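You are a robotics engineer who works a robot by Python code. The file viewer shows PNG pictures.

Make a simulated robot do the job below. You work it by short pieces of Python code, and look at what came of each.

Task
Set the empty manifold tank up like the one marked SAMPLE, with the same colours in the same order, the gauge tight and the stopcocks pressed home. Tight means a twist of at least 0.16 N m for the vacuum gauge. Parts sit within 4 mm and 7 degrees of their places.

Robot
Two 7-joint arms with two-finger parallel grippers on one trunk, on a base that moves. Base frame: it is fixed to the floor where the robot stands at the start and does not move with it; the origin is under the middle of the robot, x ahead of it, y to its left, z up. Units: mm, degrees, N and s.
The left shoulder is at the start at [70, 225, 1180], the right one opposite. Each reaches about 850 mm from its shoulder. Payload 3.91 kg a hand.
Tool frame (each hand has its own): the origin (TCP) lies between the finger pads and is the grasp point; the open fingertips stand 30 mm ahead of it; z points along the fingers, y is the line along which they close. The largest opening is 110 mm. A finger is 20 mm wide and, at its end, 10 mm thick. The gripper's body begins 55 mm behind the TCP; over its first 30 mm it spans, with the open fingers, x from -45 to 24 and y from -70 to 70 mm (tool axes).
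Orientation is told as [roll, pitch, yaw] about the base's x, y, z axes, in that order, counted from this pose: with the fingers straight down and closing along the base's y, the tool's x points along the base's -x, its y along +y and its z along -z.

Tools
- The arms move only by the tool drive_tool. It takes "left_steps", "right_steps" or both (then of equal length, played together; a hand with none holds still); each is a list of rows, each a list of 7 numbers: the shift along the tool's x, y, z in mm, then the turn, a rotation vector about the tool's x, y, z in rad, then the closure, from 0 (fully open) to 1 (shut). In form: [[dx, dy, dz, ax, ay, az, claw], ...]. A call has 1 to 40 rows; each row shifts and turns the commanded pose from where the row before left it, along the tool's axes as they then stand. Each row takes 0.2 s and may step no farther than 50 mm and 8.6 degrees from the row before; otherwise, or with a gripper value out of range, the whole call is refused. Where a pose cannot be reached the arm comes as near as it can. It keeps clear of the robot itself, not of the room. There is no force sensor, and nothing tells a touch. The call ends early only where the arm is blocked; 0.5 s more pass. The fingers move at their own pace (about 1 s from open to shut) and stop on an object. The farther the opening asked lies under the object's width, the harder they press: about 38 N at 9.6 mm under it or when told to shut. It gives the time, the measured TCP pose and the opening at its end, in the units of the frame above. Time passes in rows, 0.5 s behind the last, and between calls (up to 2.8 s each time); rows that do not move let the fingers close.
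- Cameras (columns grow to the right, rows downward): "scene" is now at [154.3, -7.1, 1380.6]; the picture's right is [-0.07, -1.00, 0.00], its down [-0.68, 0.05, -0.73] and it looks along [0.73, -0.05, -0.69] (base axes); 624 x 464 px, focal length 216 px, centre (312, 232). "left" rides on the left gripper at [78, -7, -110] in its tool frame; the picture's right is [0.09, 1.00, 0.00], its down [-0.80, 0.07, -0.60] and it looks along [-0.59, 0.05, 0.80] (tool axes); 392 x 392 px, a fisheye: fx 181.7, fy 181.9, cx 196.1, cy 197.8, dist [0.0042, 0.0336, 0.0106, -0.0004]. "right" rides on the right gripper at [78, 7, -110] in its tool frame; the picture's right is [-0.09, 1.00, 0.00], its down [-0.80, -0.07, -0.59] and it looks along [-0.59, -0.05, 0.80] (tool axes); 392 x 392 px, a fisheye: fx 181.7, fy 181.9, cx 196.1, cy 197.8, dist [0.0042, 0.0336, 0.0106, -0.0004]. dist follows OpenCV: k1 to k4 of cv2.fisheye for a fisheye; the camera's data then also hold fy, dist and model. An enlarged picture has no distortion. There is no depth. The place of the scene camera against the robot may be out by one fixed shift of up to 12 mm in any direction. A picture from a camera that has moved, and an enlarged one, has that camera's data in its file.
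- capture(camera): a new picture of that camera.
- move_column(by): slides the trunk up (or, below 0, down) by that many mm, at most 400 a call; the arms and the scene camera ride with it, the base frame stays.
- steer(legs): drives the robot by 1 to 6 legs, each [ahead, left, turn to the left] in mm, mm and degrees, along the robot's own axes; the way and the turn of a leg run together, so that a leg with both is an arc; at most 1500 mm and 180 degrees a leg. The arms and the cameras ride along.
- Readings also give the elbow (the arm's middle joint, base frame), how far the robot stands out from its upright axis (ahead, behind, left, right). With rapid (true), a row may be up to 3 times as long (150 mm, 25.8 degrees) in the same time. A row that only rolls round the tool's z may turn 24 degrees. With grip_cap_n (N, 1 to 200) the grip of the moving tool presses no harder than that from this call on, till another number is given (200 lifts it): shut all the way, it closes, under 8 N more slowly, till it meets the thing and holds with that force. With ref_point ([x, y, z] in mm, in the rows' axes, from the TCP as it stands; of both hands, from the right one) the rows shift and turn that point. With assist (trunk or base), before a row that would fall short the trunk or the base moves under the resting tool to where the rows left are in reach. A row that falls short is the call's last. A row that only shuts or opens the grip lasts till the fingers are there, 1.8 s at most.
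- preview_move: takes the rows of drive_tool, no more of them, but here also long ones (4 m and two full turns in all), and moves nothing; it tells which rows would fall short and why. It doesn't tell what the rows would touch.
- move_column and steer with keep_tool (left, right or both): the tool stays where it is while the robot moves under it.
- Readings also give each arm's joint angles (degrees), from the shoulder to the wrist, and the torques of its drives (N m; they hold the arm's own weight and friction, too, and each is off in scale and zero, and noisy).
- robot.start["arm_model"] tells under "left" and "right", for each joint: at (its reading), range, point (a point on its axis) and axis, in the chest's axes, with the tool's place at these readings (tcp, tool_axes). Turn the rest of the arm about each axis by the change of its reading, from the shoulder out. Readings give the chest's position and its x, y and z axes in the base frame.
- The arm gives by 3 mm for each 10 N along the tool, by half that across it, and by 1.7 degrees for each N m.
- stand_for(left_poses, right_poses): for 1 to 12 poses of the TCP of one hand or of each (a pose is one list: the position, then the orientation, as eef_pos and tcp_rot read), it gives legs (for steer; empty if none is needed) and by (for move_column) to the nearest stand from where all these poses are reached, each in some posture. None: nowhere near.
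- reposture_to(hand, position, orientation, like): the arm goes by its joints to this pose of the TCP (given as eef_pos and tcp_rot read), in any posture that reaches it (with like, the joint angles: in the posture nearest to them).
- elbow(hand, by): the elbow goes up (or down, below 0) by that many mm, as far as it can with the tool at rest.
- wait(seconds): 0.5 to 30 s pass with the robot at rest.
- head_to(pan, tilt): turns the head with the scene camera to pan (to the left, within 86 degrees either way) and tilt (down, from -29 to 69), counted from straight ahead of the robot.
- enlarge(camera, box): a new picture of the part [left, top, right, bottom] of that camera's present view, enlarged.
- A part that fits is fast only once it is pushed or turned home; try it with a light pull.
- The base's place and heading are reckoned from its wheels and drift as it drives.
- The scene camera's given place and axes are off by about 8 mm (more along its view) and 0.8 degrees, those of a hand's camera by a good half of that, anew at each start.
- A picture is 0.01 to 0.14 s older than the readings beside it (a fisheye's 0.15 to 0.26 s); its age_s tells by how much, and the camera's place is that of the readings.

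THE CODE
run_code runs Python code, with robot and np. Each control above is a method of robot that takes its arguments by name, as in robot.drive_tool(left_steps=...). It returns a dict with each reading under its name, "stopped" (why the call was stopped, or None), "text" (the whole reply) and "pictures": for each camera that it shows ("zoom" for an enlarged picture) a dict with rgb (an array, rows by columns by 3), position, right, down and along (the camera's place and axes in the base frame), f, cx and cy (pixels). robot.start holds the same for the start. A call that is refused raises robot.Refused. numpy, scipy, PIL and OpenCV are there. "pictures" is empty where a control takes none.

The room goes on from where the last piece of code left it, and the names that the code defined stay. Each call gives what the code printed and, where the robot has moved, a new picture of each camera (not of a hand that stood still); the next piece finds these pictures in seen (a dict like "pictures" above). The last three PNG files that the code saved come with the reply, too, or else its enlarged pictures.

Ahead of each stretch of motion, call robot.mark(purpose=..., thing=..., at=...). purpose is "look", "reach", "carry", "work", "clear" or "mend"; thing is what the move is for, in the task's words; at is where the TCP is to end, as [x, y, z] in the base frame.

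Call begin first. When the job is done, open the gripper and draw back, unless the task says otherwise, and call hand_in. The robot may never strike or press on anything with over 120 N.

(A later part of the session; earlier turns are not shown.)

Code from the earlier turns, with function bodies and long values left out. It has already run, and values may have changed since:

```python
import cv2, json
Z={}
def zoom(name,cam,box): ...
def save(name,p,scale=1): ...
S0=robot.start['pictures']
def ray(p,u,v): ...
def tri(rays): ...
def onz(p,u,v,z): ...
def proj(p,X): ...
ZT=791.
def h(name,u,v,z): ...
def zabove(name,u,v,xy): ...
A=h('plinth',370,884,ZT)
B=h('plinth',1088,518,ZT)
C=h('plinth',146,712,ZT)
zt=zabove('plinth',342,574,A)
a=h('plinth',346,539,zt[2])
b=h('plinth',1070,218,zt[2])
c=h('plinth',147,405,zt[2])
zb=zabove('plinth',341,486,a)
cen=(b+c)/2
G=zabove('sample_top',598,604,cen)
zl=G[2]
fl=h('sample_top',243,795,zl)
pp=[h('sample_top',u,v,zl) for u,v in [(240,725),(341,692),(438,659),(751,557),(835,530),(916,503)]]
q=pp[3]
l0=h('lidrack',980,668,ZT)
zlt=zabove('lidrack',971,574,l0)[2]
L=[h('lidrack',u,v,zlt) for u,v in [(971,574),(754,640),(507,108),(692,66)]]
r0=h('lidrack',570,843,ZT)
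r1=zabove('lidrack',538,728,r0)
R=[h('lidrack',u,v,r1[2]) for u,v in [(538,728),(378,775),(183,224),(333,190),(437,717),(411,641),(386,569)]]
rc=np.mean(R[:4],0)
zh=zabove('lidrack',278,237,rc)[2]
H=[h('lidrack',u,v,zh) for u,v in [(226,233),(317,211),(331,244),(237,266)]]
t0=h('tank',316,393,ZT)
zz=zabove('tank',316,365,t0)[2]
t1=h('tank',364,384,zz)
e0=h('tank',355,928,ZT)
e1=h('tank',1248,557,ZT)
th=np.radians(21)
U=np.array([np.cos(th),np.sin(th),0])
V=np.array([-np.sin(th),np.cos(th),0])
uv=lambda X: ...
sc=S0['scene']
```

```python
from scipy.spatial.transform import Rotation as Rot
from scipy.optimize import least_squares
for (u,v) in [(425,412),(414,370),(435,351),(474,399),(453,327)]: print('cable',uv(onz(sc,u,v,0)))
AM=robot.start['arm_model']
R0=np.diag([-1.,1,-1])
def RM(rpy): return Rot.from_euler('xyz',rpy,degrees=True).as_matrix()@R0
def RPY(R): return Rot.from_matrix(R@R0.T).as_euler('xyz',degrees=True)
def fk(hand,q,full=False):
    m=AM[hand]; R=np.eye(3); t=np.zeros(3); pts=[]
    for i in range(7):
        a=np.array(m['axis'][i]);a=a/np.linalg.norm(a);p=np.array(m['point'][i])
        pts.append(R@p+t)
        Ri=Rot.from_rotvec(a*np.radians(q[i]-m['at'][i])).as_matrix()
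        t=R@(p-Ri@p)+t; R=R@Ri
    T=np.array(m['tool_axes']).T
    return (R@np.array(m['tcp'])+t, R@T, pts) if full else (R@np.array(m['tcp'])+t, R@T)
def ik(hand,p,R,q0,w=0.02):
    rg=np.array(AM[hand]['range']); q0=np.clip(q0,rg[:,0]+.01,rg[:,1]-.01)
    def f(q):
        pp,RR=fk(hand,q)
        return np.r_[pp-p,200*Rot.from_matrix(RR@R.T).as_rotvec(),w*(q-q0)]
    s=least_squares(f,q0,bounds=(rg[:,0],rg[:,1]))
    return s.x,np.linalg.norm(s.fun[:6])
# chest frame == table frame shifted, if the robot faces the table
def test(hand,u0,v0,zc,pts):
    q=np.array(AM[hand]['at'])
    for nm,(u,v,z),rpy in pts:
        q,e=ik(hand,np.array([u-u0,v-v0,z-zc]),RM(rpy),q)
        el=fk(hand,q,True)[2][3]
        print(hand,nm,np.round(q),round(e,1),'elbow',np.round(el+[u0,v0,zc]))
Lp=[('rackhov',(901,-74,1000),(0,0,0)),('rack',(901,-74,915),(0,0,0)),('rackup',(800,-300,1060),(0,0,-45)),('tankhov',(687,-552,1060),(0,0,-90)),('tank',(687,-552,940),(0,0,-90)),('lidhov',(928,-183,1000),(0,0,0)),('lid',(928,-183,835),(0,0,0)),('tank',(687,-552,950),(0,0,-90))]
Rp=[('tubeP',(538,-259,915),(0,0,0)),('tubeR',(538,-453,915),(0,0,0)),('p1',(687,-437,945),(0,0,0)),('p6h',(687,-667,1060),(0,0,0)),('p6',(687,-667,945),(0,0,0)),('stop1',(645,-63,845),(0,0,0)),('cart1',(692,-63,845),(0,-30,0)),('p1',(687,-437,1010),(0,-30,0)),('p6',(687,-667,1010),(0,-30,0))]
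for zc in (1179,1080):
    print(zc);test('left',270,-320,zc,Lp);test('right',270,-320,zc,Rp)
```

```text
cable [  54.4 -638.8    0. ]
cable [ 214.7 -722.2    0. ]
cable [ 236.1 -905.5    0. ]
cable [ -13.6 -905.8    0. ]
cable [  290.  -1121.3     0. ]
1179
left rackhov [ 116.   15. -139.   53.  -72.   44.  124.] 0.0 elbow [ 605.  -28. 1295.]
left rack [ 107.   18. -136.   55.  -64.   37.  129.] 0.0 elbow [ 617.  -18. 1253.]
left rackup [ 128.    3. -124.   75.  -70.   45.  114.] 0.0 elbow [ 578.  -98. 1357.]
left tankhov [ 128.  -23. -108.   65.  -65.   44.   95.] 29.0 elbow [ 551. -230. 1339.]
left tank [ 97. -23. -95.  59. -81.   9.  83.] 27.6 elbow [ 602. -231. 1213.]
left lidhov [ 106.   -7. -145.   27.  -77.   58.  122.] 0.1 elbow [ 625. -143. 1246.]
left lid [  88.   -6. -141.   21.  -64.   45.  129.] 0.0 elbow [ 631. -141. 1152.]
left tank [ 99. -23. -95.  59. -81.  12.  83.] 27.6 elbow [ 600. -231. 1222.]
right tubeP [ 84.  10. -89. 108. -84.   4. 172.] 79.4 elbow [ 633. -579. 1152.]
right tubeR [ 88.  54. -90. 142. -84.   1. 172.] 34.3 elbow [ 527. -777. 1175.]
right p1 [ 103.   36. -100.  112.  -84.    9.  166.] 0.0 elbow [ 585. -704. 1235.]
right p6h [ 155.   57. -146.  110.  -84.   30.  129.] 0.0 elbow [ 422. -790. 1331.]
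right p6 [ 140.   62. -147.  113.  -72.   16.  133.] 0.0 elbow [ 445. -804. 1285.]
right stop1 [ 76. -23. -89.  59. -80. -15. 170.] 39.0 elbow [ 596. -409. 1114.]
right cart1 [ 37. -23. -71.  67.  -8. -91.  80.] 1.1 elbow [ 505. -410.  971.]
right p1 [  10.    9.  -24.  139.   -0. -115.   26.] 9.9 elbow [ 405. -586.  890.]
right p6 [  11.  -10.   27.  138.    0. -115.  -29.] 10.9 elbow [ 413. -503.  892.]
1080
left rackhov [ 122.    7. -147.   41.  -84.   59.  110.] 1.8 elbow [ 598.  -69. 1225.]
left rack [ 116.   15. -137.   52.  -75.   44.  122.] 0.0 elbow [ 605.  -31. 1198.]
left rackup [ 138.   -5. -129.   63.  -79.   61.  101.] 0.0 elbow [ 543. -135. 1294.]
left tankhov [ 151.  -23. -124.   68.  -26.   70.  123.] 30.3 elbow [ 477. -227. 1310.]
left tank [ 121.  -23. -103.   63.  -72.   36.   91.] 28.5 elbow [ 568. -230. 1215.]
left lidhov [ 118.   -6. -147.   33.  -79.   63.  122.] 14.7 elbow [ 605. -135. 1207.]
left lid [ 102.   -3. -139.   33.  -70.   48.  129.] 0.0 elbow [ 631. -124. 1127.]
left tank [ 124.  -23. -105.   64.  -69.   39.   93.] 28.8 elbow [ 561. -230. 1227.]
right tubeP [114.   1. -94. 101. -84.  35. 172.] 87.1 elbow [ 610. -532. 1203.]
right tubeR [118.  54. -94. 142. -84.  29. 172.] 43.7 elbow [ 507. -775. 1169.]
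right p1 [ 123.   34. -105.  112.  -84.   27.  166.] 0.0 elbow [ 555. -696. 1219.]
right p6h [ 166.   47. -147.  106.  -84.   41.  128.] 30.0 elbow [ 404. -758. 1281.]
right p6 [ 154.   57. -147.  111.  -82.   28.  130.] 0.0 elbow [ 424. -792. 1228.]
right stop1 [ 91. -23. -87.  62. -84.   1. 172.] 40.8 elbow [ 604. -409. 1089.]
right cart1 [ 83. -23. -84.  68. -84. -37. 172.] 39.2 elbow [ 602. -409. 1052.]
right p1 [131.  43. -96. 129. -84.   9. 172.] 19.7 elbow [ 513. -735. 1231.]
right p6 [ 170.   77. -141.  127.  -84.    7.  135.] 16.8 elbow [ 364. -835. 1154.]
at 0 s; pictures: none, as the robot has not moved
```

```python
import time
_A={hd:(np.array([np.array(a)/np.linalg.norm(a) for a in AM[hd]['axis']]),np.array(AM[hd]['point']),np.array(AM[hd]['at']),np.array(AM[hd]['range']),np.array(AM[hd]['tcp']),np.array(AM[hd]['tool_axes']).T) for hd in AM}
def rod(a,t):
    K=np.array([[0,-a[2],a[1]],[a[2],0,-a[0]],[-a[1],a[0],0]]);return np.eye(3)+np.sin(t)*K+(1-np.cos(t))*K@K
def fkj(hd,q):
    ax,pt,at,rg,tcp,T=_A[hd];R=np.eye(3);t=np.zeros(3);P=np.zeros((7,3));A=np.zeros((7,3))
    for i in range(7):
        P[i]=R@pt[i]+t;A[i]=R@ax[i];Ri=rod(ax[i],np.radians(q[i]-at[i]));t=R@(pt[i]-Ri@pt[i])+t;R=R@Ri
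    p=R@tcp+t
    return p,R@T,np.vstack([np.cross(A,p-P).T,200*A.T]),P
def ik2(hd,p,R,q,it=60):
    rg=_A[hd][3];q=np.array(q,float)
    for k in range(it):
        pp,RR,J,P=fkj(hd,q);e=np.r_[p-pp,200*cv2.Rodrigues(R@RR.T)[0].ravel()]
        Ji=J.T@np.linalg.inv(J@J.T+100*np.eye(6));dq=np.degrees(Ji@e)
        g=3*(np.exp(-(q-rg[:,0])/12)-np.exp(-(rg[:,1]-q)/12))*3
        if k<it-6: dq+=(np.eye(7)-np.linalg.pinv(J)@J)@g
        m=np.abs(dq).max()
        if m>15:dq*=15/m
        q=np.clip(q+dq,rg[:,0],rg[:,1])
    return q,np.linalg.norm(e),np.minimum(q-rg[:,0],rg[:,1]-q).min()
def Rz(a): return rod(np.array([0,0,1.]),np.radians(a))
def Ry(a): return rod(np.array([0,1.,0]),np.radians(a))
def Rx(a): return rod(np.array([1.,0,0]),np.radians(a))
Rfar=Rz(180)@R0
Lp=[('rackhov',(901,-74,1000),Rz(-90)@R0),('rack',(901,-74,905),Rz(-90)@R0),('tankhov',(687,-552,1050),Rfar),('tank',(687,-552,930),Rfar),
('tubeP',(538,-259,915),Rfar),('tubePh',(538,-259,1040),Rfar),('tubeR',(538,-453,915),Rfar),('p6h',(687,-667,1050),Rfar),('p6',(687,-667,945),Rfar),
('lid',(928,-183,835),Rfar),('lidh',(928,-183,1000),Rfar),('tanklid',(687,-552,950),Rz(-90)@Rfar),
('stop1',(645,-63,845),Rfar),('cart1',(692,-63,845),Ry(-35)@Rfar),('c1',(687,-437,1010),Ry(-35)@Rfar),('c6',(687,-667,1030),Ry(-35)@Rfar)]
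def evalst(u0,v0,hd,zc,verbose=False,pts=Lp,hand='left'):
    q=np.array(AM[hand]['at']);C=Rz(hd);out=[]
    for nm,p,R in pts:
        q,e,m=ik2(hand,C.T@(np.array(p)-[u0,v0,zc]),C.T@R,q,30)
        out.append(m if e<2 else -e)
        if verbose: print(nm,np.round(q),round(e,1),round(m),'elbow',np.round(C@fkj(hand,q)[3][3]+[u0,v0,zc]))
    return np.array(out)
t=time.time();res=[]
for u0 in (200,260):
  for v0 in (-360,-420):
    for hd in (-35,-21,-8):
      for zc in (1179,1280):
        o=evalst(u0,v0,hd,zc);res.append((o.min(),u0,v0,hd,zc,np.round(o)))
for r in sorted(res,key=lambda r:-r[0])[:12]:print(r)
print(time.time()-t)
```

```text
(np.float64(-37.41761620023149), 200, -360, -21, 1179, array([  1.,  10.,  18.,  22., -15., -22.,  23., -37., -37.,  14.,   4.,  21.,   5.,  15.,  14., -11.]))
(np.float64(-50.91174649597458), 200, -420, -21, 1280, array([ 10.,  20.,  18.,  24.,   6., -51.,  22.,  12.,  11.,   0.,  11.,  22.,  26.,  27.,  11.,   9.]))
(np.float64(-58.21892951934977), 260, -420, -8, 1179, array([  5.,  12.,  19.,  18., -53., -58.,  15., -46., -48.,  17.,   7.,  18.,   6.,  15.,  16., -43.]))
(np.float64(-63.49285875962028), 200, -360, -21, 1280, array([ 11.,  19.,  18.,  22.,   8., -24.,  24., -38., -63.,   0.,  12.,  21.,  28.,  28.,  12.,  -3.]))
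(np.float64(-65.3318760288941), 260, -420, -8, 1280, array([ 13.,  20.,  19.,  17.,   4., -63.,  24., -46., -65.,  12.,  13.,  17.,  27.,  28.,  13., -52.]))
(np.float64(-70.7955455008948), 200, -420, -21, 1179, array([ -2.,   9.,  18.,  22., -32., -71.,  13.,  10.,  12.,  14.,   2.,  20.,   6.,  20.,  12.,   9.]))
(np.float64(-98.2530879025752), 260, -360, -21, 1179, array([  0.,   8.,  20.,  24., -96., -98.,  16.,  -9.,   0.,  19.,   5.,  23.,   7.,   6.,  14., -27.]))
(np.float64(-105.60094415307424), 200, -360, -35, 1280, array([   4.,   18.,   16.,   23.,    0., -106.,   16.,   16.,   21.,   23.,    8.,   21.,   24.,   18.,    9.,   11.]))
(np.float64(-106.17494232411963), 260, -360, -21, 1280, array([   9.,   19.,   20.,   23.,    0., -106.,   24.,    0.,  -14.,   23.,   12.,   23.,   25.,   21.,    1.,    8.]))
(np.float64(-118.08384181881674), 200, -420, -35, 1280, array([   3.,   18.,   14.,   22.,   -6., -118.,   10.,   16.,   22.,   23.,    6.,   20.,   23.,   10.,    7.,   13.]))
(np.float64(-135.86883267765947), 260, -420, -21, 1280, array([   8.,   19.,   19.,   25.,  -23., -136.,   16.,   15.,   13.,   23.,   11.,   23.,   23.,   21.,   11.,    4.]))
(np.float64(-146.27546106461847), 200, -420, -35, 1179, array([ -46.,    2.,   13.,   19.,  -96., -107.,    2., -122., -125.,    3.,   14.,   -3.,  -78.,   17.,    4., -146.]))
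9.361164808273315
at 0 s; pictures: none, as the robot has not moved
```

```python
Lp=[('rackhov',(880,-74,980),Rz(-90)@R0),('rack',(901,-74,905),Rz(-90)@R0),('tankhov',(687,-552,1050),Rfar),('tank',(687,-552,930),Rfar),
('tubeP',(538,-259,915),Rfar),('tubePh',(538,-259,965),Rfar),('tubeR',(538,-453,915),Rfar),('p6h',(687,-667,1050),Rfar),('p6',(687,-667,945),Rfar),
('lid',(928,-183,835),Ry(-20)@Rfar),('lidh',(900,-183,960),Ry(-20)@Rfar),('tanklid',(687,-552,950),Rz(-90)@Ry(-20)@Rfar),
('stop1',(645,-63,845),Rfar),('cart1',(692,-63,845),Ry(-30)@Rfar),('c1',(687,-437,1010),Ry(-30)@Rfar),('c6',(687,-667,1030),Ry(-30)@Rfar)]
res=[]
for u0 in (150,180,210):
  for v0 in (-390,-420,-445):
    for hd in (-27,-21,-15):
      for zc in (1200,1250):
        o=evalst(u0,v0,hd,zc);res.append((round(o.min()),u0,v0,hd,zc,np.round(o)))
for r in sorted(res,key=lambda r:-r[0])[:12]:print(r)
evalst(180,-420,-21,1230,True)
```

```text
(-31, 210, -420, -15, 1200, array([  3.,  12.,  19.,  24.,  -8., -31.,  18.,   1.,   2.,   5.,  -3.,  21.,  10.,  22.,  14.,   3.]))
(-33, 210, -420, -15, 1250, array([  8.,  16.,  19.,  23.,   4., -33.,  22.,   2.,   1., -16.,   7.,  22.,  21.,  28.,  13.,   3.]))
(-41, 210, -445, -15, 1250, array([  8.,  12.,  18.,  24.,   4., -41.,  18.,   8.,   8., -23.,   5.,  22.,  21.,  28.,  13.,   7.]))
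(-46, 210, -445, -15, 1200, array([  0.,  12.,  18.,  24., -10., -46.,  14.,   7.,   8.,   4., -16.,  21.,  10.,  25.,  13.,   7.]))
(-49, 180, -445, -27, 1250, array([  5.,  12.,  16.,  22.,   2., -49.,  11.,  17.,  21.,   4.,   7.,  19.,  20.,  21.,   9.,  14.]))
(-52, 180, -390, -21, 1250, array([  8.,  13.,  17.,  22.,   6., -14.,  24.,   2.,   1., -52., -13.,  20.,  21.,  28.,  12.,   6.]))
(-54, 210, -390, -21, 1200, array([  2.,  11.,  18.,  23., -29., -54.,  18.,   4.,   5.,  17.,   5.,  21.,   9.,  18.,  13.,   4.]))
(-55, 180, -420, -21, 1250, array([  2.,   6.,  17.,  23.,   5., -41.,  21.,  10.,  10., -55., -25.,  20.,  21.,  27.,  12.,  11.]))
(-55, 210, -390, -21, 1250, array([  7.,  16.,  19.,  23.,   1., -55.,  22.,   5.,   5.,  16.,   9.,  22.,  21.,  24.,  13.,   4.]))
(-55, 210, -390, -15, 1200, array([  4.,  12.,  19.,  20.,   0., -23.,  23., -51., -55.,   6.,   1.,  21.,  11.,  20.,  15., -20.]))
(-62, 180, -390, -21, 1200, array([  1.,  12.,  17.,  22.,   2., -13.,  22.,   1.,   2., -14., -62.,  19.,  10.,  22.,  13.,   5.]))
(-67, 210, -390, -15, 1250, array([  9.,  17.,  19.,  20.,   5., -26.,  25., -51., -67., -14.,   8.,  21.,  21.,  26.,  14., -18.]))
rackhov [ 102.   38. -147.   23.  -77.   50.    7.] 4.9 0 elbow [ 610. -156. 1265.]
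rack [  90.   39. -140.   22.  -66.   45.   15.] 0.0 7 elbow [ 611. -154. 1216.]
tankhov [ 123.   11. -123.   85.  -67.   34.    2.] 0.0 17 elbow [ 575. -285. 1383.]
tank [ 107.   11. -124.   83.  -61.   21.    3.] 0.0 23 elbow [ 604. -298. 1310.]
tubeP [ 110.   80. -125.  141.  -77.   -9.  -10.] 0.0 3 elbow [ 490.   15. 1243.]
tubePh [ 154.   78. -135.  144.  -84.   21.   -5.] 45.4 0 elbow [ 469.   21. 1292.]
tubeR [ 112.   27. -124.  124.  -60.    3.   24.] 0.0 20 elbow [ 607. -215. 1322.]
p6h [ 118.  -13. -130.   56.  -65.   48.    1.] 0.0 10 elbow [ 535. -405. 1355.]
p6 [ 104.  -13. -127.   53.  -64.   34.   -0.] 0.0 10 elbow [ 558. -411. 1288.]
lid [  79.   24. -147.   13.  -44.   58.  -46.] 38.7 0 elbow [ 614. -228. 1160.]
lidh [ 101.   26. -147.   23.  -72.   57.  -68.] 41.9 0 elbow [ 620. -220. 1265.]
tanklid [ 109.   12. -122.   83.  -65.   21.  -88.] 0.0 19 elbow [ 604. -292. 1316.]
stop1 [  95.   98. -118.  104.  -68.   -6.  -64.] 0.0 16 elbow [ 409.   54. 1219.]
cart1 [  80.  110. -120.  116.  -17.  -23.  -80.] 0.0 27 elbow [ 345.   66. 1235.]
c1 [ 123.   29. -125.  123.  -72.  -18.   20.] 0.0 12 elbow [ 586. -193. 1368.]
c6 [ 118.  -13. -121.   77.  -71.    2.   19.] 0.0 10 elbow [ 535. -403. 1357.]
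at 0 s; pictures: none, as the robot has not moved
```

```python
Lp=[('rackhov',(880,-74,980),Rz(-90)@R0),('rack',(901,-74,905),Rz(-90)@R0),('tankhov',(687,-552,1050),Rfar),('tank',(687,-552,930),Rfar),
('lid',(928,-183,835),Ry(-20)@Rfar),('lidh',(900,-183,960),Ry(-20)@Rfar),('tanklid',(687,-552,950),Rz(-90)@Ry(-20)@Rfar),
('stop1',(645,-63,845),Rfar),('stop6',(645,-260,845),Rfar),('stop6h',(645,-260,1000),Rfar),('p6',(687,-667,975),Rfar),('cart1',(692,-63,845),Ry(-30)@Rfar),('cart6',(692,-260,845),Ry(-30)@Rfar),('c1',(687,-437,1010),Ry(-30)@Rfar),('c6',(687,-667,1030),Ry(-30)@Rfar)]
Rp=[('t0',(538,-453,1000),Rz(90)@R0),('tubeR',(538,-453,915),Rfar),('tubeP',(538,-259,915),Rfar),('tubePh',(538,-259,965),Rfar),('p1h',(687,-437,1050),Rfar),('p6h',(687,-667,1050),Rfar),('p6',(687,-667,945),Rfar),('gauge',(675,-310,850),Rfar),('g',(687,-552,990),Rfar)]
res=[]
for u0 in (230,270):
  for v0 in (-350,-380,-410,-440):
    for hd in (-21,-14,-7,0):
      for zc in (1200,1260):
        o=evalst(u0,v0,hd,zc,False,Lp);o2=evalst(u0,v0,hd,zc,False,Rp,'right');res.append((round(min(o.min(),o2.min())),u0,v0,hd,zc,np.round(o),np.round(o2)))
for r in sorted(res,key=lambda r:-r[0])[:12]:print(*r)
```

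```text
-37 270 -350 -21 1200 [  2.  10.  20.  22.  26.  14.  31.  12.  14.   4. -17.   8.  10.  17. -37.] [ 16.  18. -30. -14.  21.  17.  20.  -7.  20.]
-37 270 -350 -21 1260 [  8.  17.  20.  22.  26.  20.  32.  21.  20.   6. -22.  14.  18.  16. -37.] [ 17.  23. -32. -29.  21.  19.  22. -12.  19.]
-46 230 -350 -21 1200 [  4.  11.  19.  22.  26.  16.  31.  11.  15.   8. -40.  14.  15.  16. -28.] [ 24.  25. -33. -20.  15.  16.  20. -46.  19.]
-52 270 -380 -14 1200 [  6.  12.  20.  18.  25.  17.  32.  10.  15.   7. -48.  12.  12.  18. -52.] [ 13.  16. -26. -10.  24.  15.  19.   2.  20.]
-55 270 -380 -14 1260 [ 11.  18.  20.  18.  26.  23.  33.  24.  20.   9. -54.  18.  19.  16. -55.] [ 15.  21. -28. -24.  22.  17.  21.   2.  19.]
-57 230 -440 -7 1200 [  7.   9.  20.  19.  25.  22.  33.  12.  17.  10. -39.  20.  20.  17. -12.] [ 22.  23. -57. -46.  20.  16.  19. -35.  19.]
-60 270 -440 -7 1200 [  8.  13.  21.  20.  25.  20.  32.  11.  16.   9. -12.  17.  13.  16. -19.] [ 16.  18. -60. -47.  24.  15.  19.  -5.  20.]
-62 230 -440 -7 1260 [ 13.   7.  20.  18.  26.  27.  34.  23.  20.  11. -45.  22.  27.  16. -13.] [ 24.  21. -62. -55.  21.  18.  21. -55.  18.]
-63 230 -350 -21 1260 [ 10.  17.  19.  22.  27.  22.  33.  24.  20.   9. -49.  16.  23.  15. -25.] [ 25.  22. -36. -32.  16.  19.  22. -63.  18.]
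-63 270 -440 -7 1260 [ 13.  18.  21.  19.  26.  25.  33.  23.  20.  10. -16.  20.  20.  16. -25.] [ 17.  20. -63. -59.  22.  17.  20. -13.  19.]
-66 270 -410 -14 1200 [ 5. 12. 21. 23. 26. 17. 32. 11. 14.  6.  2. 15. 10. 15. -8.] [ 17.  19. -66. -52.  20.  17.  20. -29.  20.]
-67 230 -410 -14 1200 [ 6. 12. 20. 23. 26. 19. 32. 10. 15.  7. -4. 16. 16. 16.  0.] [ 24.  21. -67. -55.  16.  18.  20. -67.  19.]
at 0 s; pictures: none, as the robot has not moved
```

```python
Tp=[('tank',(687,-552,930),Rfar),('tubeR',(538,-453,915),Rfar),('tubeP',(538,-259,915),Rfar),('tubePh',(538,-259,960),Rfar),('mid',(600,-330,1030),Rfar),('p1h',(687,-437,1050),Rfar),('p6h',(687,-667,1050),Rfar),('p6',(687,-667,945),Rfar)]
res=[]
for u0 in (210,240):
  for v0 in (-400,-420,-440):
    for hd in (-21,-15,-10):
      o=evalst(u0,v0,hd,1210,False,Lp)
      best=None
      for zc in (1260,1310,1360):
        o2=evalst(u0,v0,hd,zc,False,Tp)
        if best is None or o2.min()>best[1].min(): best=(zc,o2)
      res.append((round(min(o.min(),best[1].min())),u0,v0,hd,np.round(o),best[0],np.round(best[1])))
for r in sorted(res,key=lambda r:-r[0])[:12]:print(*r)
```

```text
3 210 -440 -15 [ 6. 13. 19. 24. 26. 20. 31. 12. 15.  3.  7. 16. 19. 15.  7.] 1310 [19. 23. 11.  5. 13. 19.  7.  5.]
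2 210 -400 -21 [ 4. 12. 18. 23. 27. 18. 30. 13. 14.  2.  8. 17. 16. 15.  7.] 1310 [19. 24.  9.  3. 11. 19.  8.  5.]
2 240 -440 -15 [ 5. 12. 20. 25. 26. 19. 31. 13. 14.  2.  9. 16. 14. 15.  6.] 1360 [19. 23. 14.  8. 12. 19.  9.  5.]
1 240 -420 -15 [ 6. 13. 20. 25. 26. 19. 31. 13. 15.  5.  4. 16. 14. 16.  3.] 1310 [20. 24.  7.  1.  9. 20.  4.  2.]
0 210 -420 -15 [ 6. 13. 19. 24. 26. 20. 31. 13. 16.  6.  2. 16. 19. 16.  4.] 1260 [20. 23.  5.  0. 12. 20.  2.  1.]
0 240 -400 -21 [ 3. 11. 19. 24. 27. 16. 30. 14. 13.  0. 10. 17. 12. 15.  5.] 1360 [20. 24. 13.  6. 10. 19.  9.  5.]
-6 210 -420 -21 [ 4. 12. 18. 23. 27. 18. 30. 13. 13. -6. 13. 18. 15. 14. 10.] 1360 [19. 24. 16.  9. 12. 18. 13.  9.]
-12 240 -440 -10 [ 8. 13. 20. 23. 26. 21. 32. 13. 16.  7.  1. 17. 17. 17.  1.] 1310 [ 20.  24.   9.   4.  11.  21.   1. -12.]
-18 240 -420 -21 [  2.  11.  19.  24.  27.  16.  30.  15.  13. -18.  14.  16.  11.  12.   9.] 1360 [19. 23. 12.  5.  9. 18. 14. 11.]
-26 210 -440 -10 [  7.  -3.  19.  22.  25.  22.  32.  14.  17.   8. -13.  20.  22.  16.   2.] 1260 [ 20.  24.   8.   3.  15.  21. -13. -26.]
-30 210 -440 -21 [  3.  11.  18.  23.  27.  18.  29.  14.  13. -30.  17.  19.  15.  13.  13.] 1360 [19. 24. 15.  9. 10. 17. 17. 14.]
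-31 240 -400 -15 [ 7. 13. 20. 23. 26. 19. 32. 12. 16.  7. -5. 16. 15. 17. -6.] 1260 [ 21.  22.   1. -31.   8.  21.  -6. -17.]
at 0 s; pictures: none, as the robot has not moved
```

```python
LOG=[]
def note(r):
    global ST
    ST=r; LOG.append({k:v for k,v in r.items() if k!='pictures'})
    return r
robot.mark(purpose='reach',thing='tube rack',at=[850,-92,1067])
r=note(robot.steer(legs=[[350,-294,0]]))
print(r['text'])
```

```text
time: 3.3
left_eef_pos: [860.1, -96.4, 1064.4]
left_tcp_rot: [0.0, 0.2, -0.2]
left_opening: 110.0
left_joint angles: [131.0, 36.3, -119.7, 96.1, -83.8, 31.4, 143.0]
left_joint torques: [14.15, -1.19, 5.68, -5.29, -0.28, 0.03, -0.01]
left_elbow: [626.7, 83.9, 1337.1]
right_eef_pos: [762.8, -485.5, 1099.1]
right_tcp_rot: [0.0, 0.2, -0.2]
right_opening: 110.2
right_joint angles: [143.4, 42.3, -117.0, 117.2, -83.8, 38.6, 157.7]
right_joint torques: [12.36, -2.64, 6.97, -4.43, -0.16, 0.06, -0.1]
right_elbow: [577.7, -716.9, 1360.6]
trunk travel left (down, up): [-675.0, 265.0]
robot x, y, heading: [358.2, -303.3, -0.3]
stands out: [553.0, 265.0, 467.0, 489.0]
chest position: [363.7, -301.6, 1180.0]
chest axes: [[1.0, -0.0011, -0.0047], [0.0011, 1.0, 0.0005], [0.0046, -0.0005, 1.0]]
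head pan, tilt: [-4.1, 43.1]
at 3 s; pictures: scene, right, left
```

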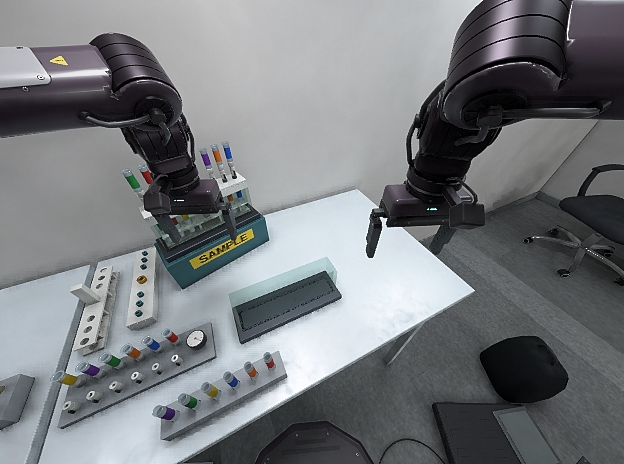

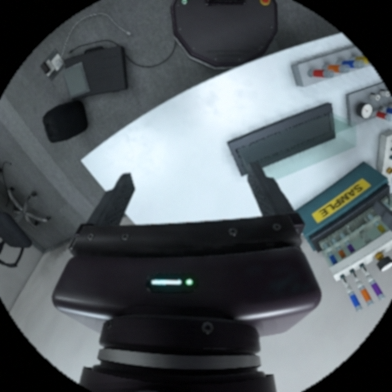

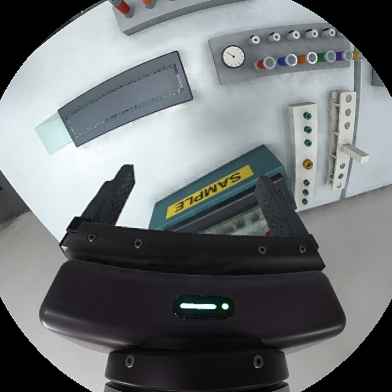

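```python
def zoom(name,cam,box):
    z=robot.enlarge(camera=cam, box=[float(b) for b in box])
    p=dict(z['pictures']['zoom']); p['cam']=cam; p['st']=len(LOG)-1; Z[name]=p
    return p
for c in seen:
    p=dict(seen[c]);p['cam']=c;p['st']=len(LOG)-1;Z['f0'+c]=p
save('a',zoom('s1_tank','scene',[225,252,348,345]),2)
save('b',zoom('l1_tank','left',[30,25,200,175]),3)
save('c',zoom('l1_lid','left',[280,85,375,215]),3)
```

```text
at 3 s; pictures: a.png, b.png, c.png
```

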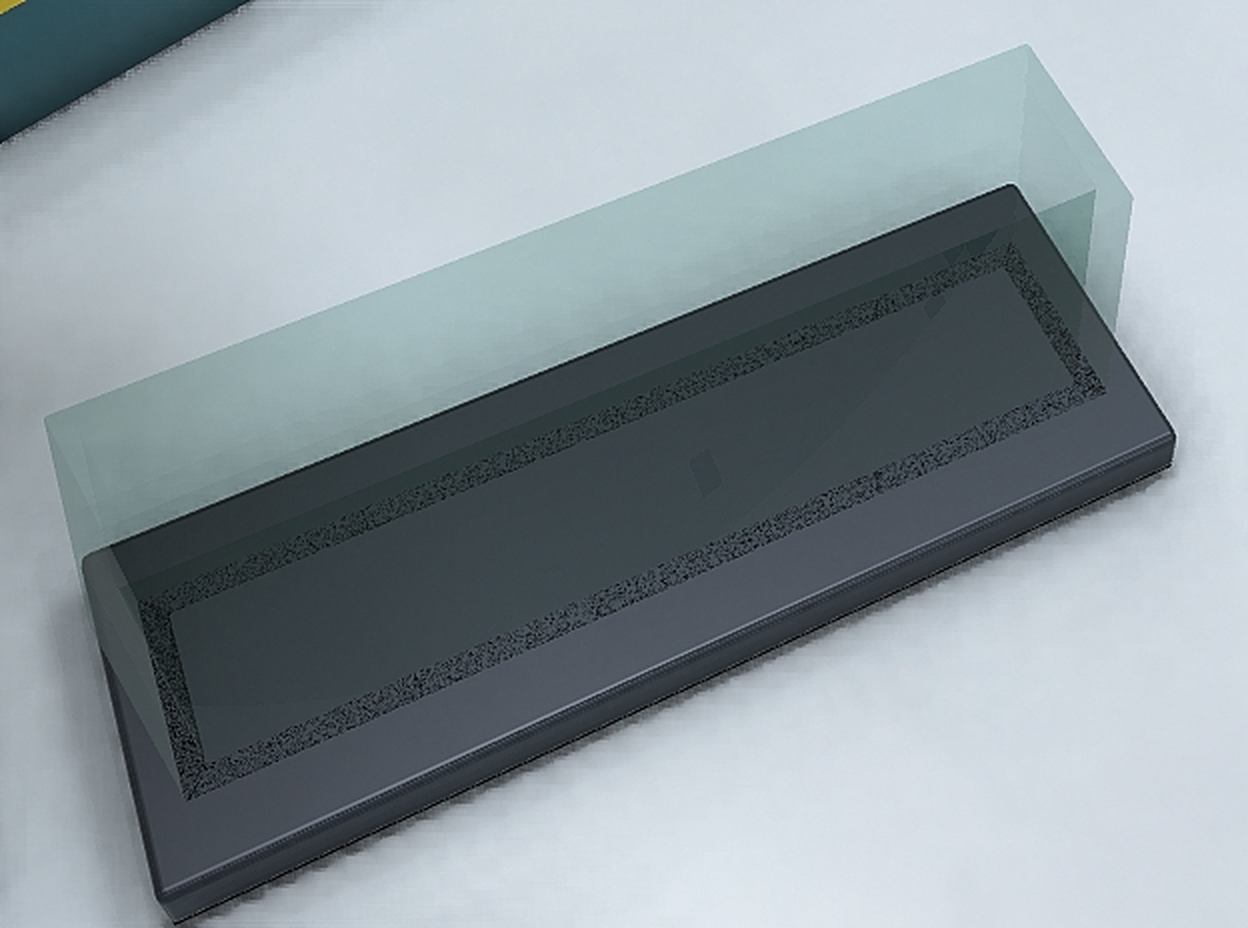

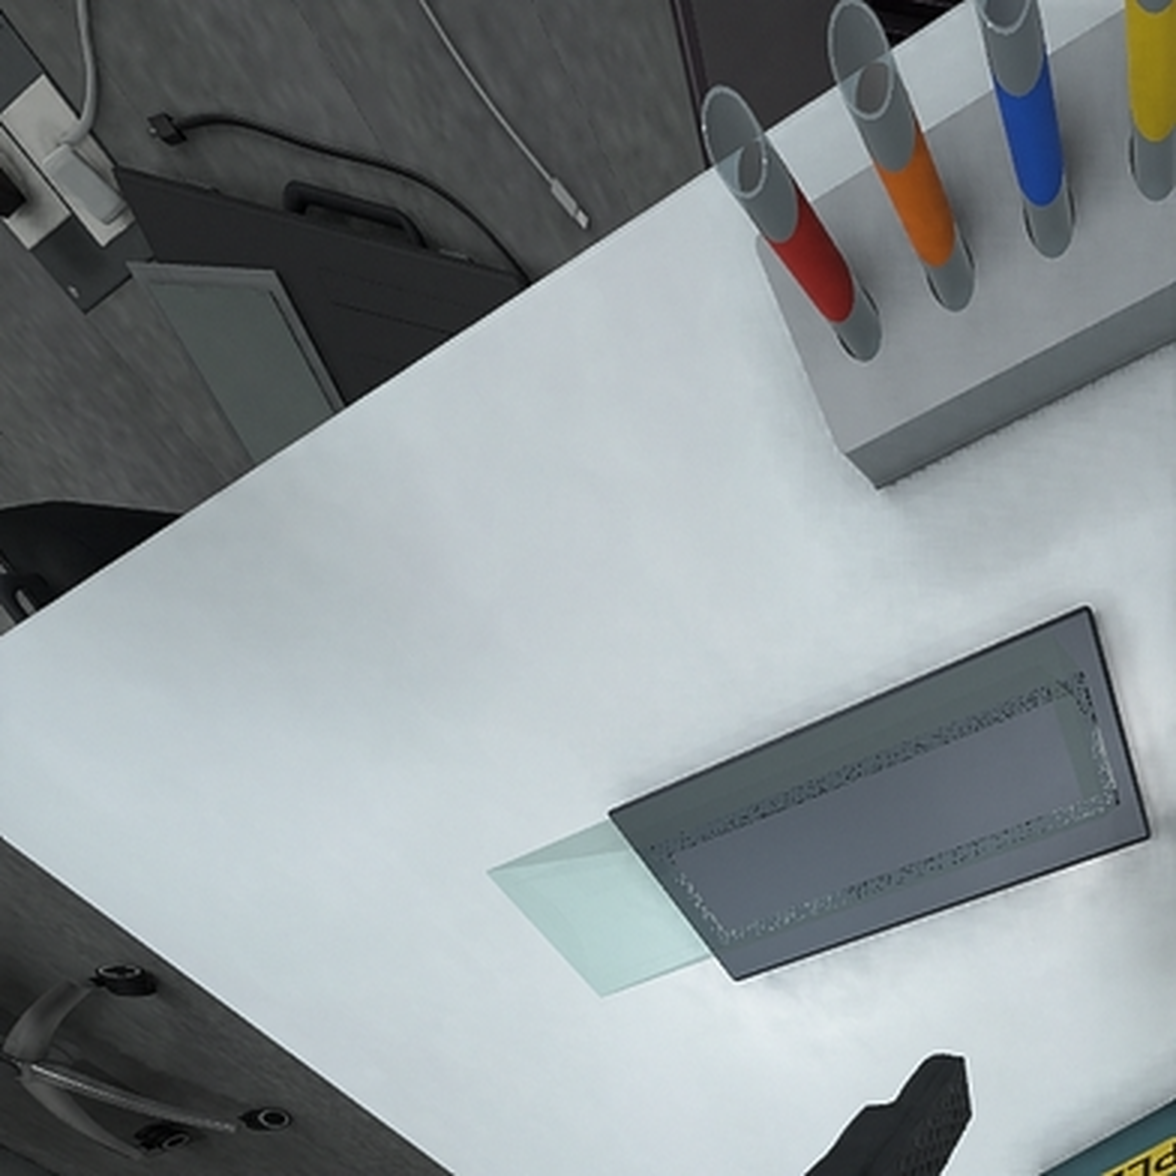

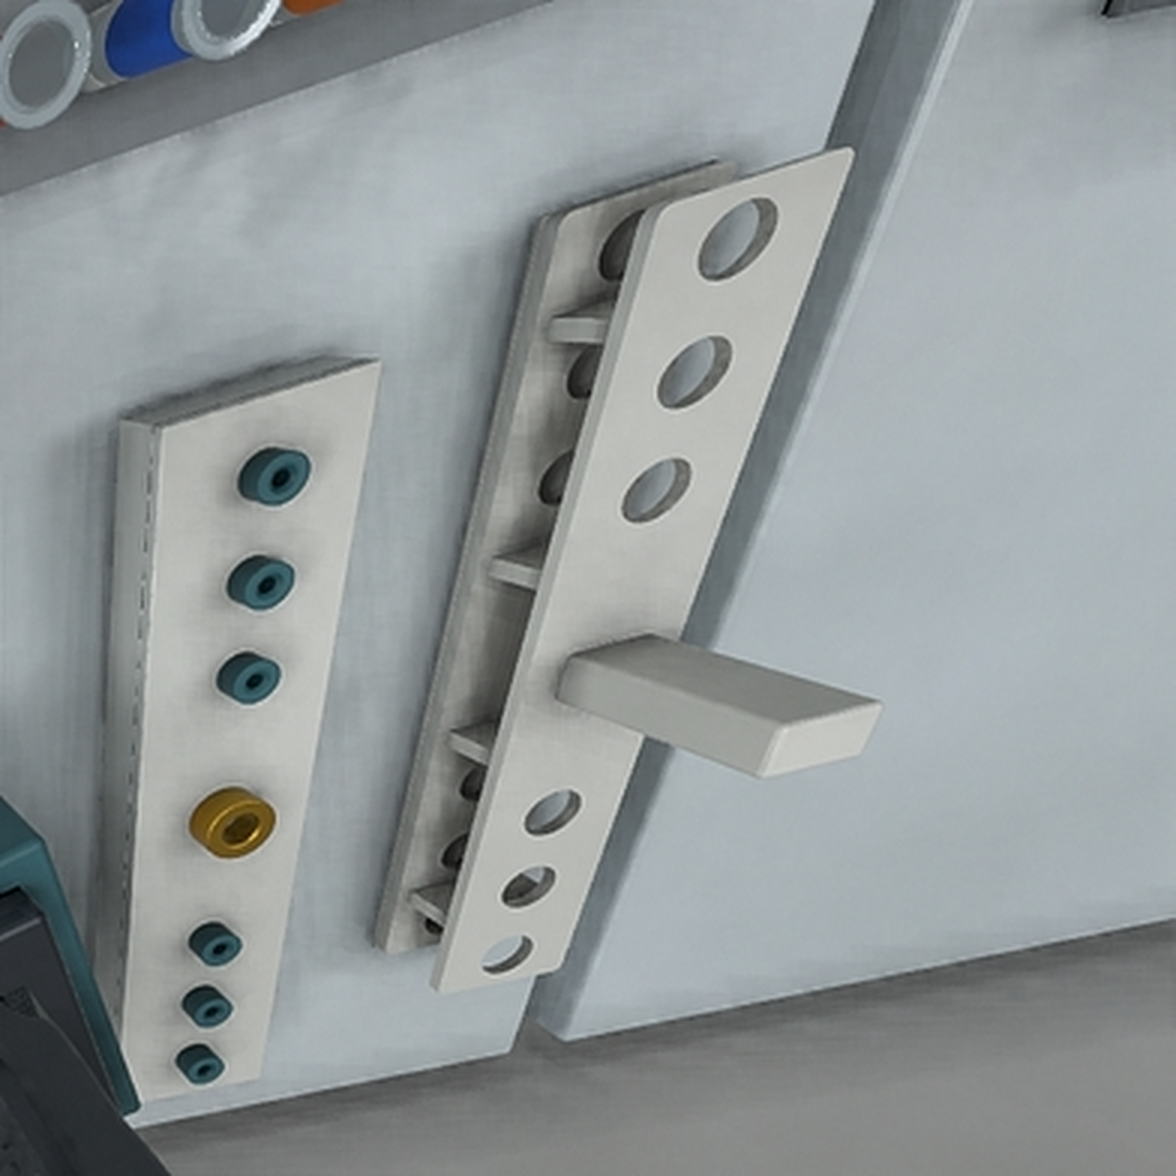

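```python
save('a',zoom('s1_lid','scene',[60,245,170,360]),2)
save('b',zoom('s1_tray','scene',[45,320,225,435]),2)
save('c',zoom('s1_tubes','scene',[145,345,295,445]),2)
```

```text
at 3 s; pictures: a.png, b.png, c.png
```

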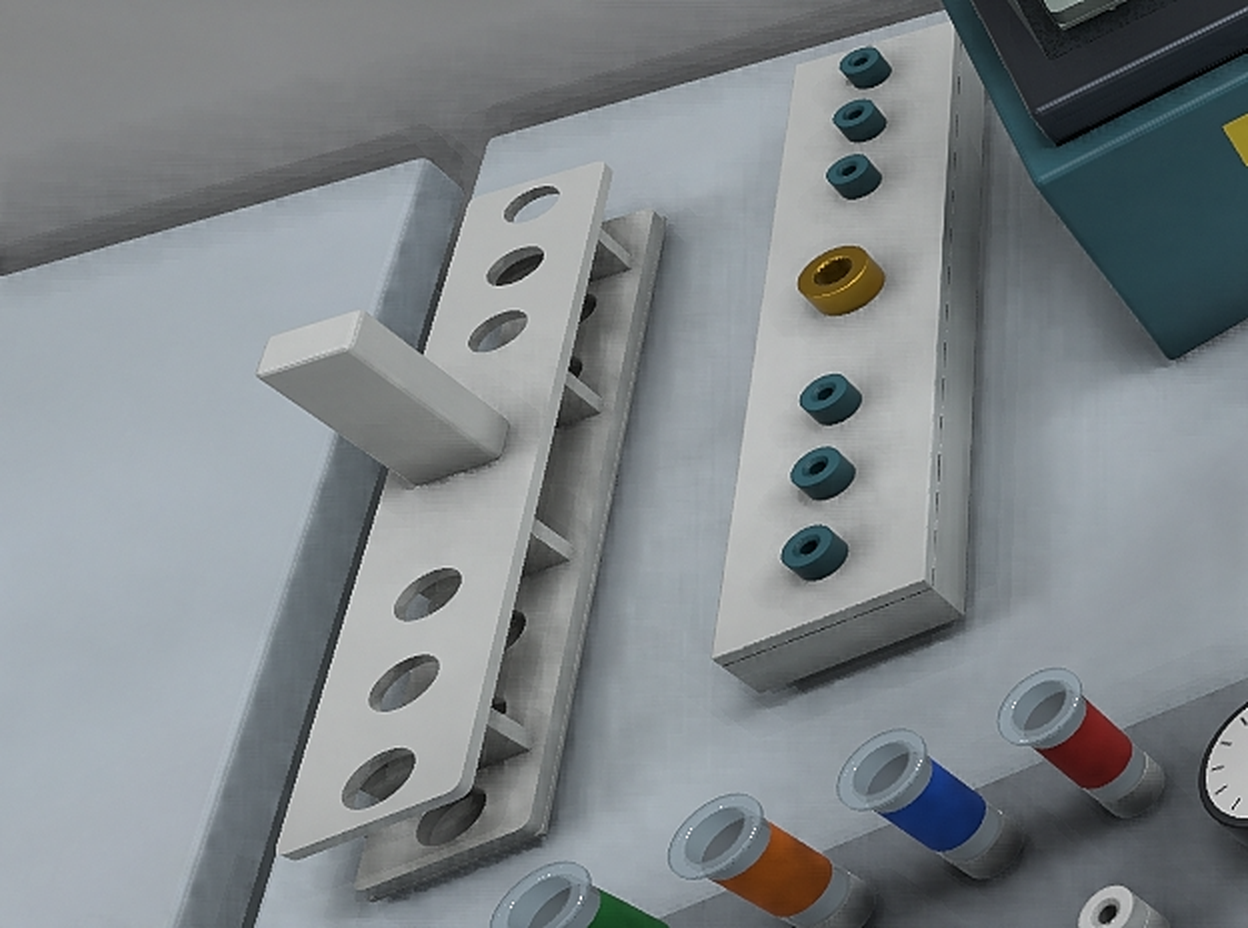

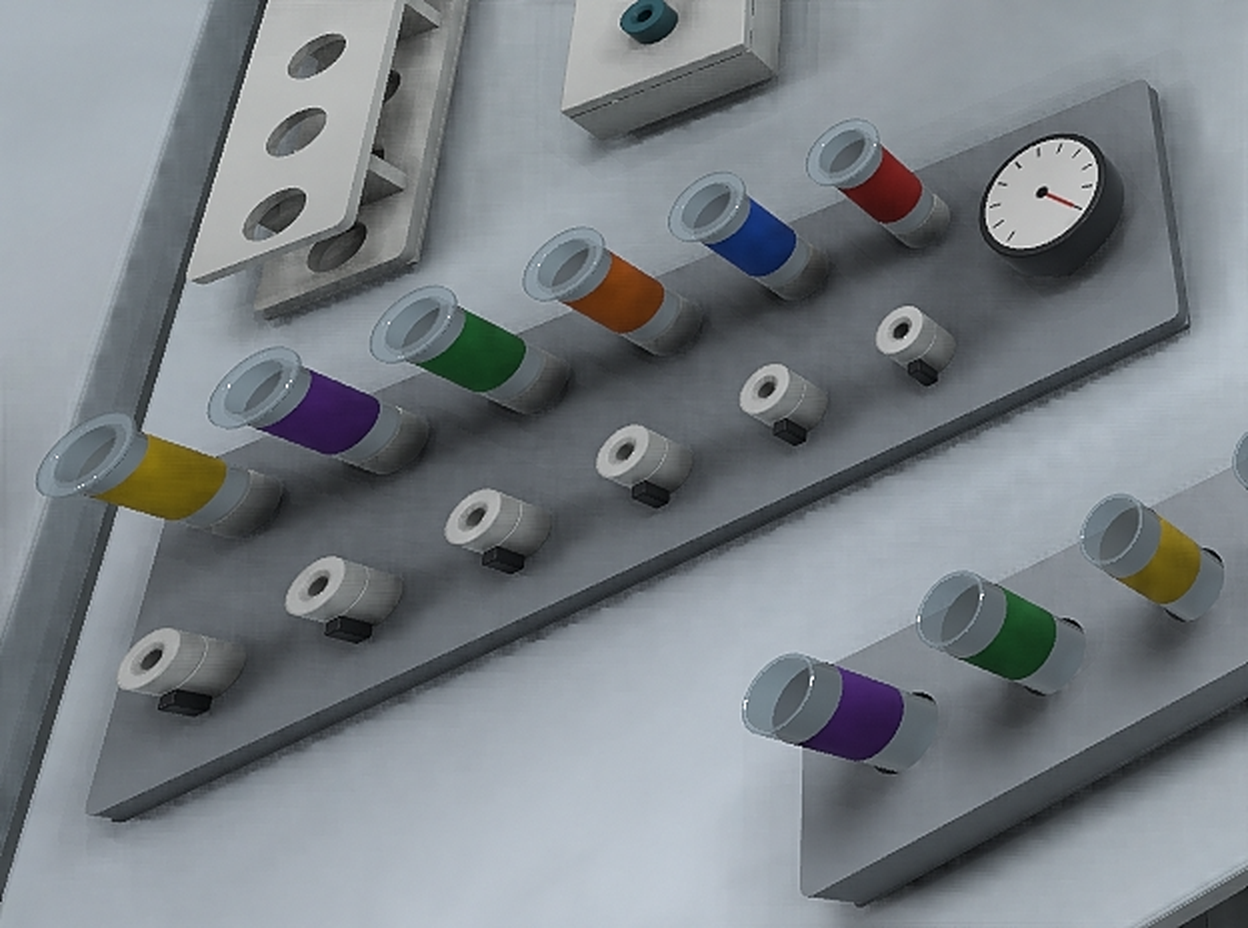

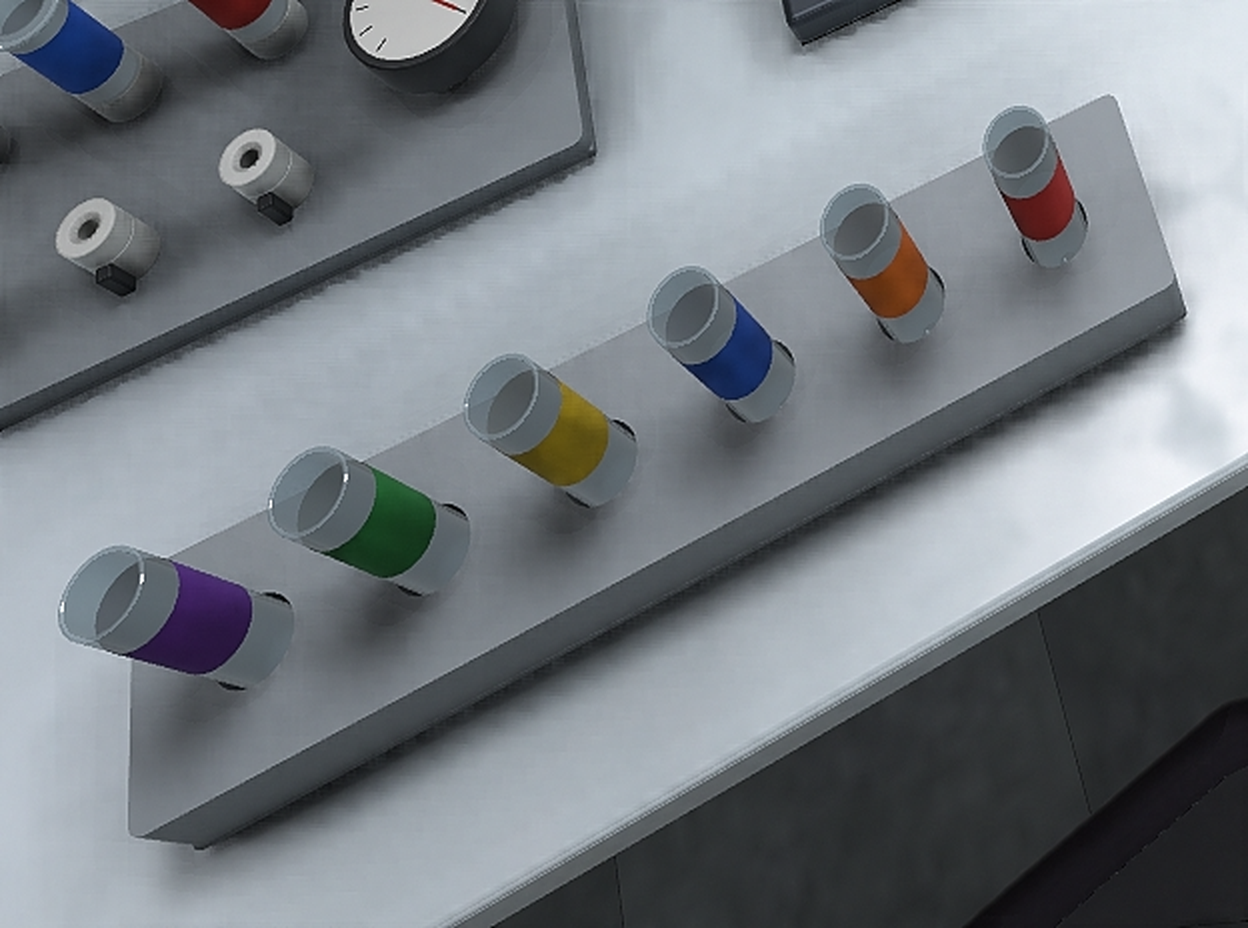

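```python
save('a',zoom('l1_tray','left',[215,20,365,80]),3)
save('b',zoom('r1_tank','right',[235,100,350,180]),3)
save('c',zoom('r1_tubes','right',[295,50,385,125]),3)
```

```text
at 3 s; pictures: a.png, b.png, c.png
```

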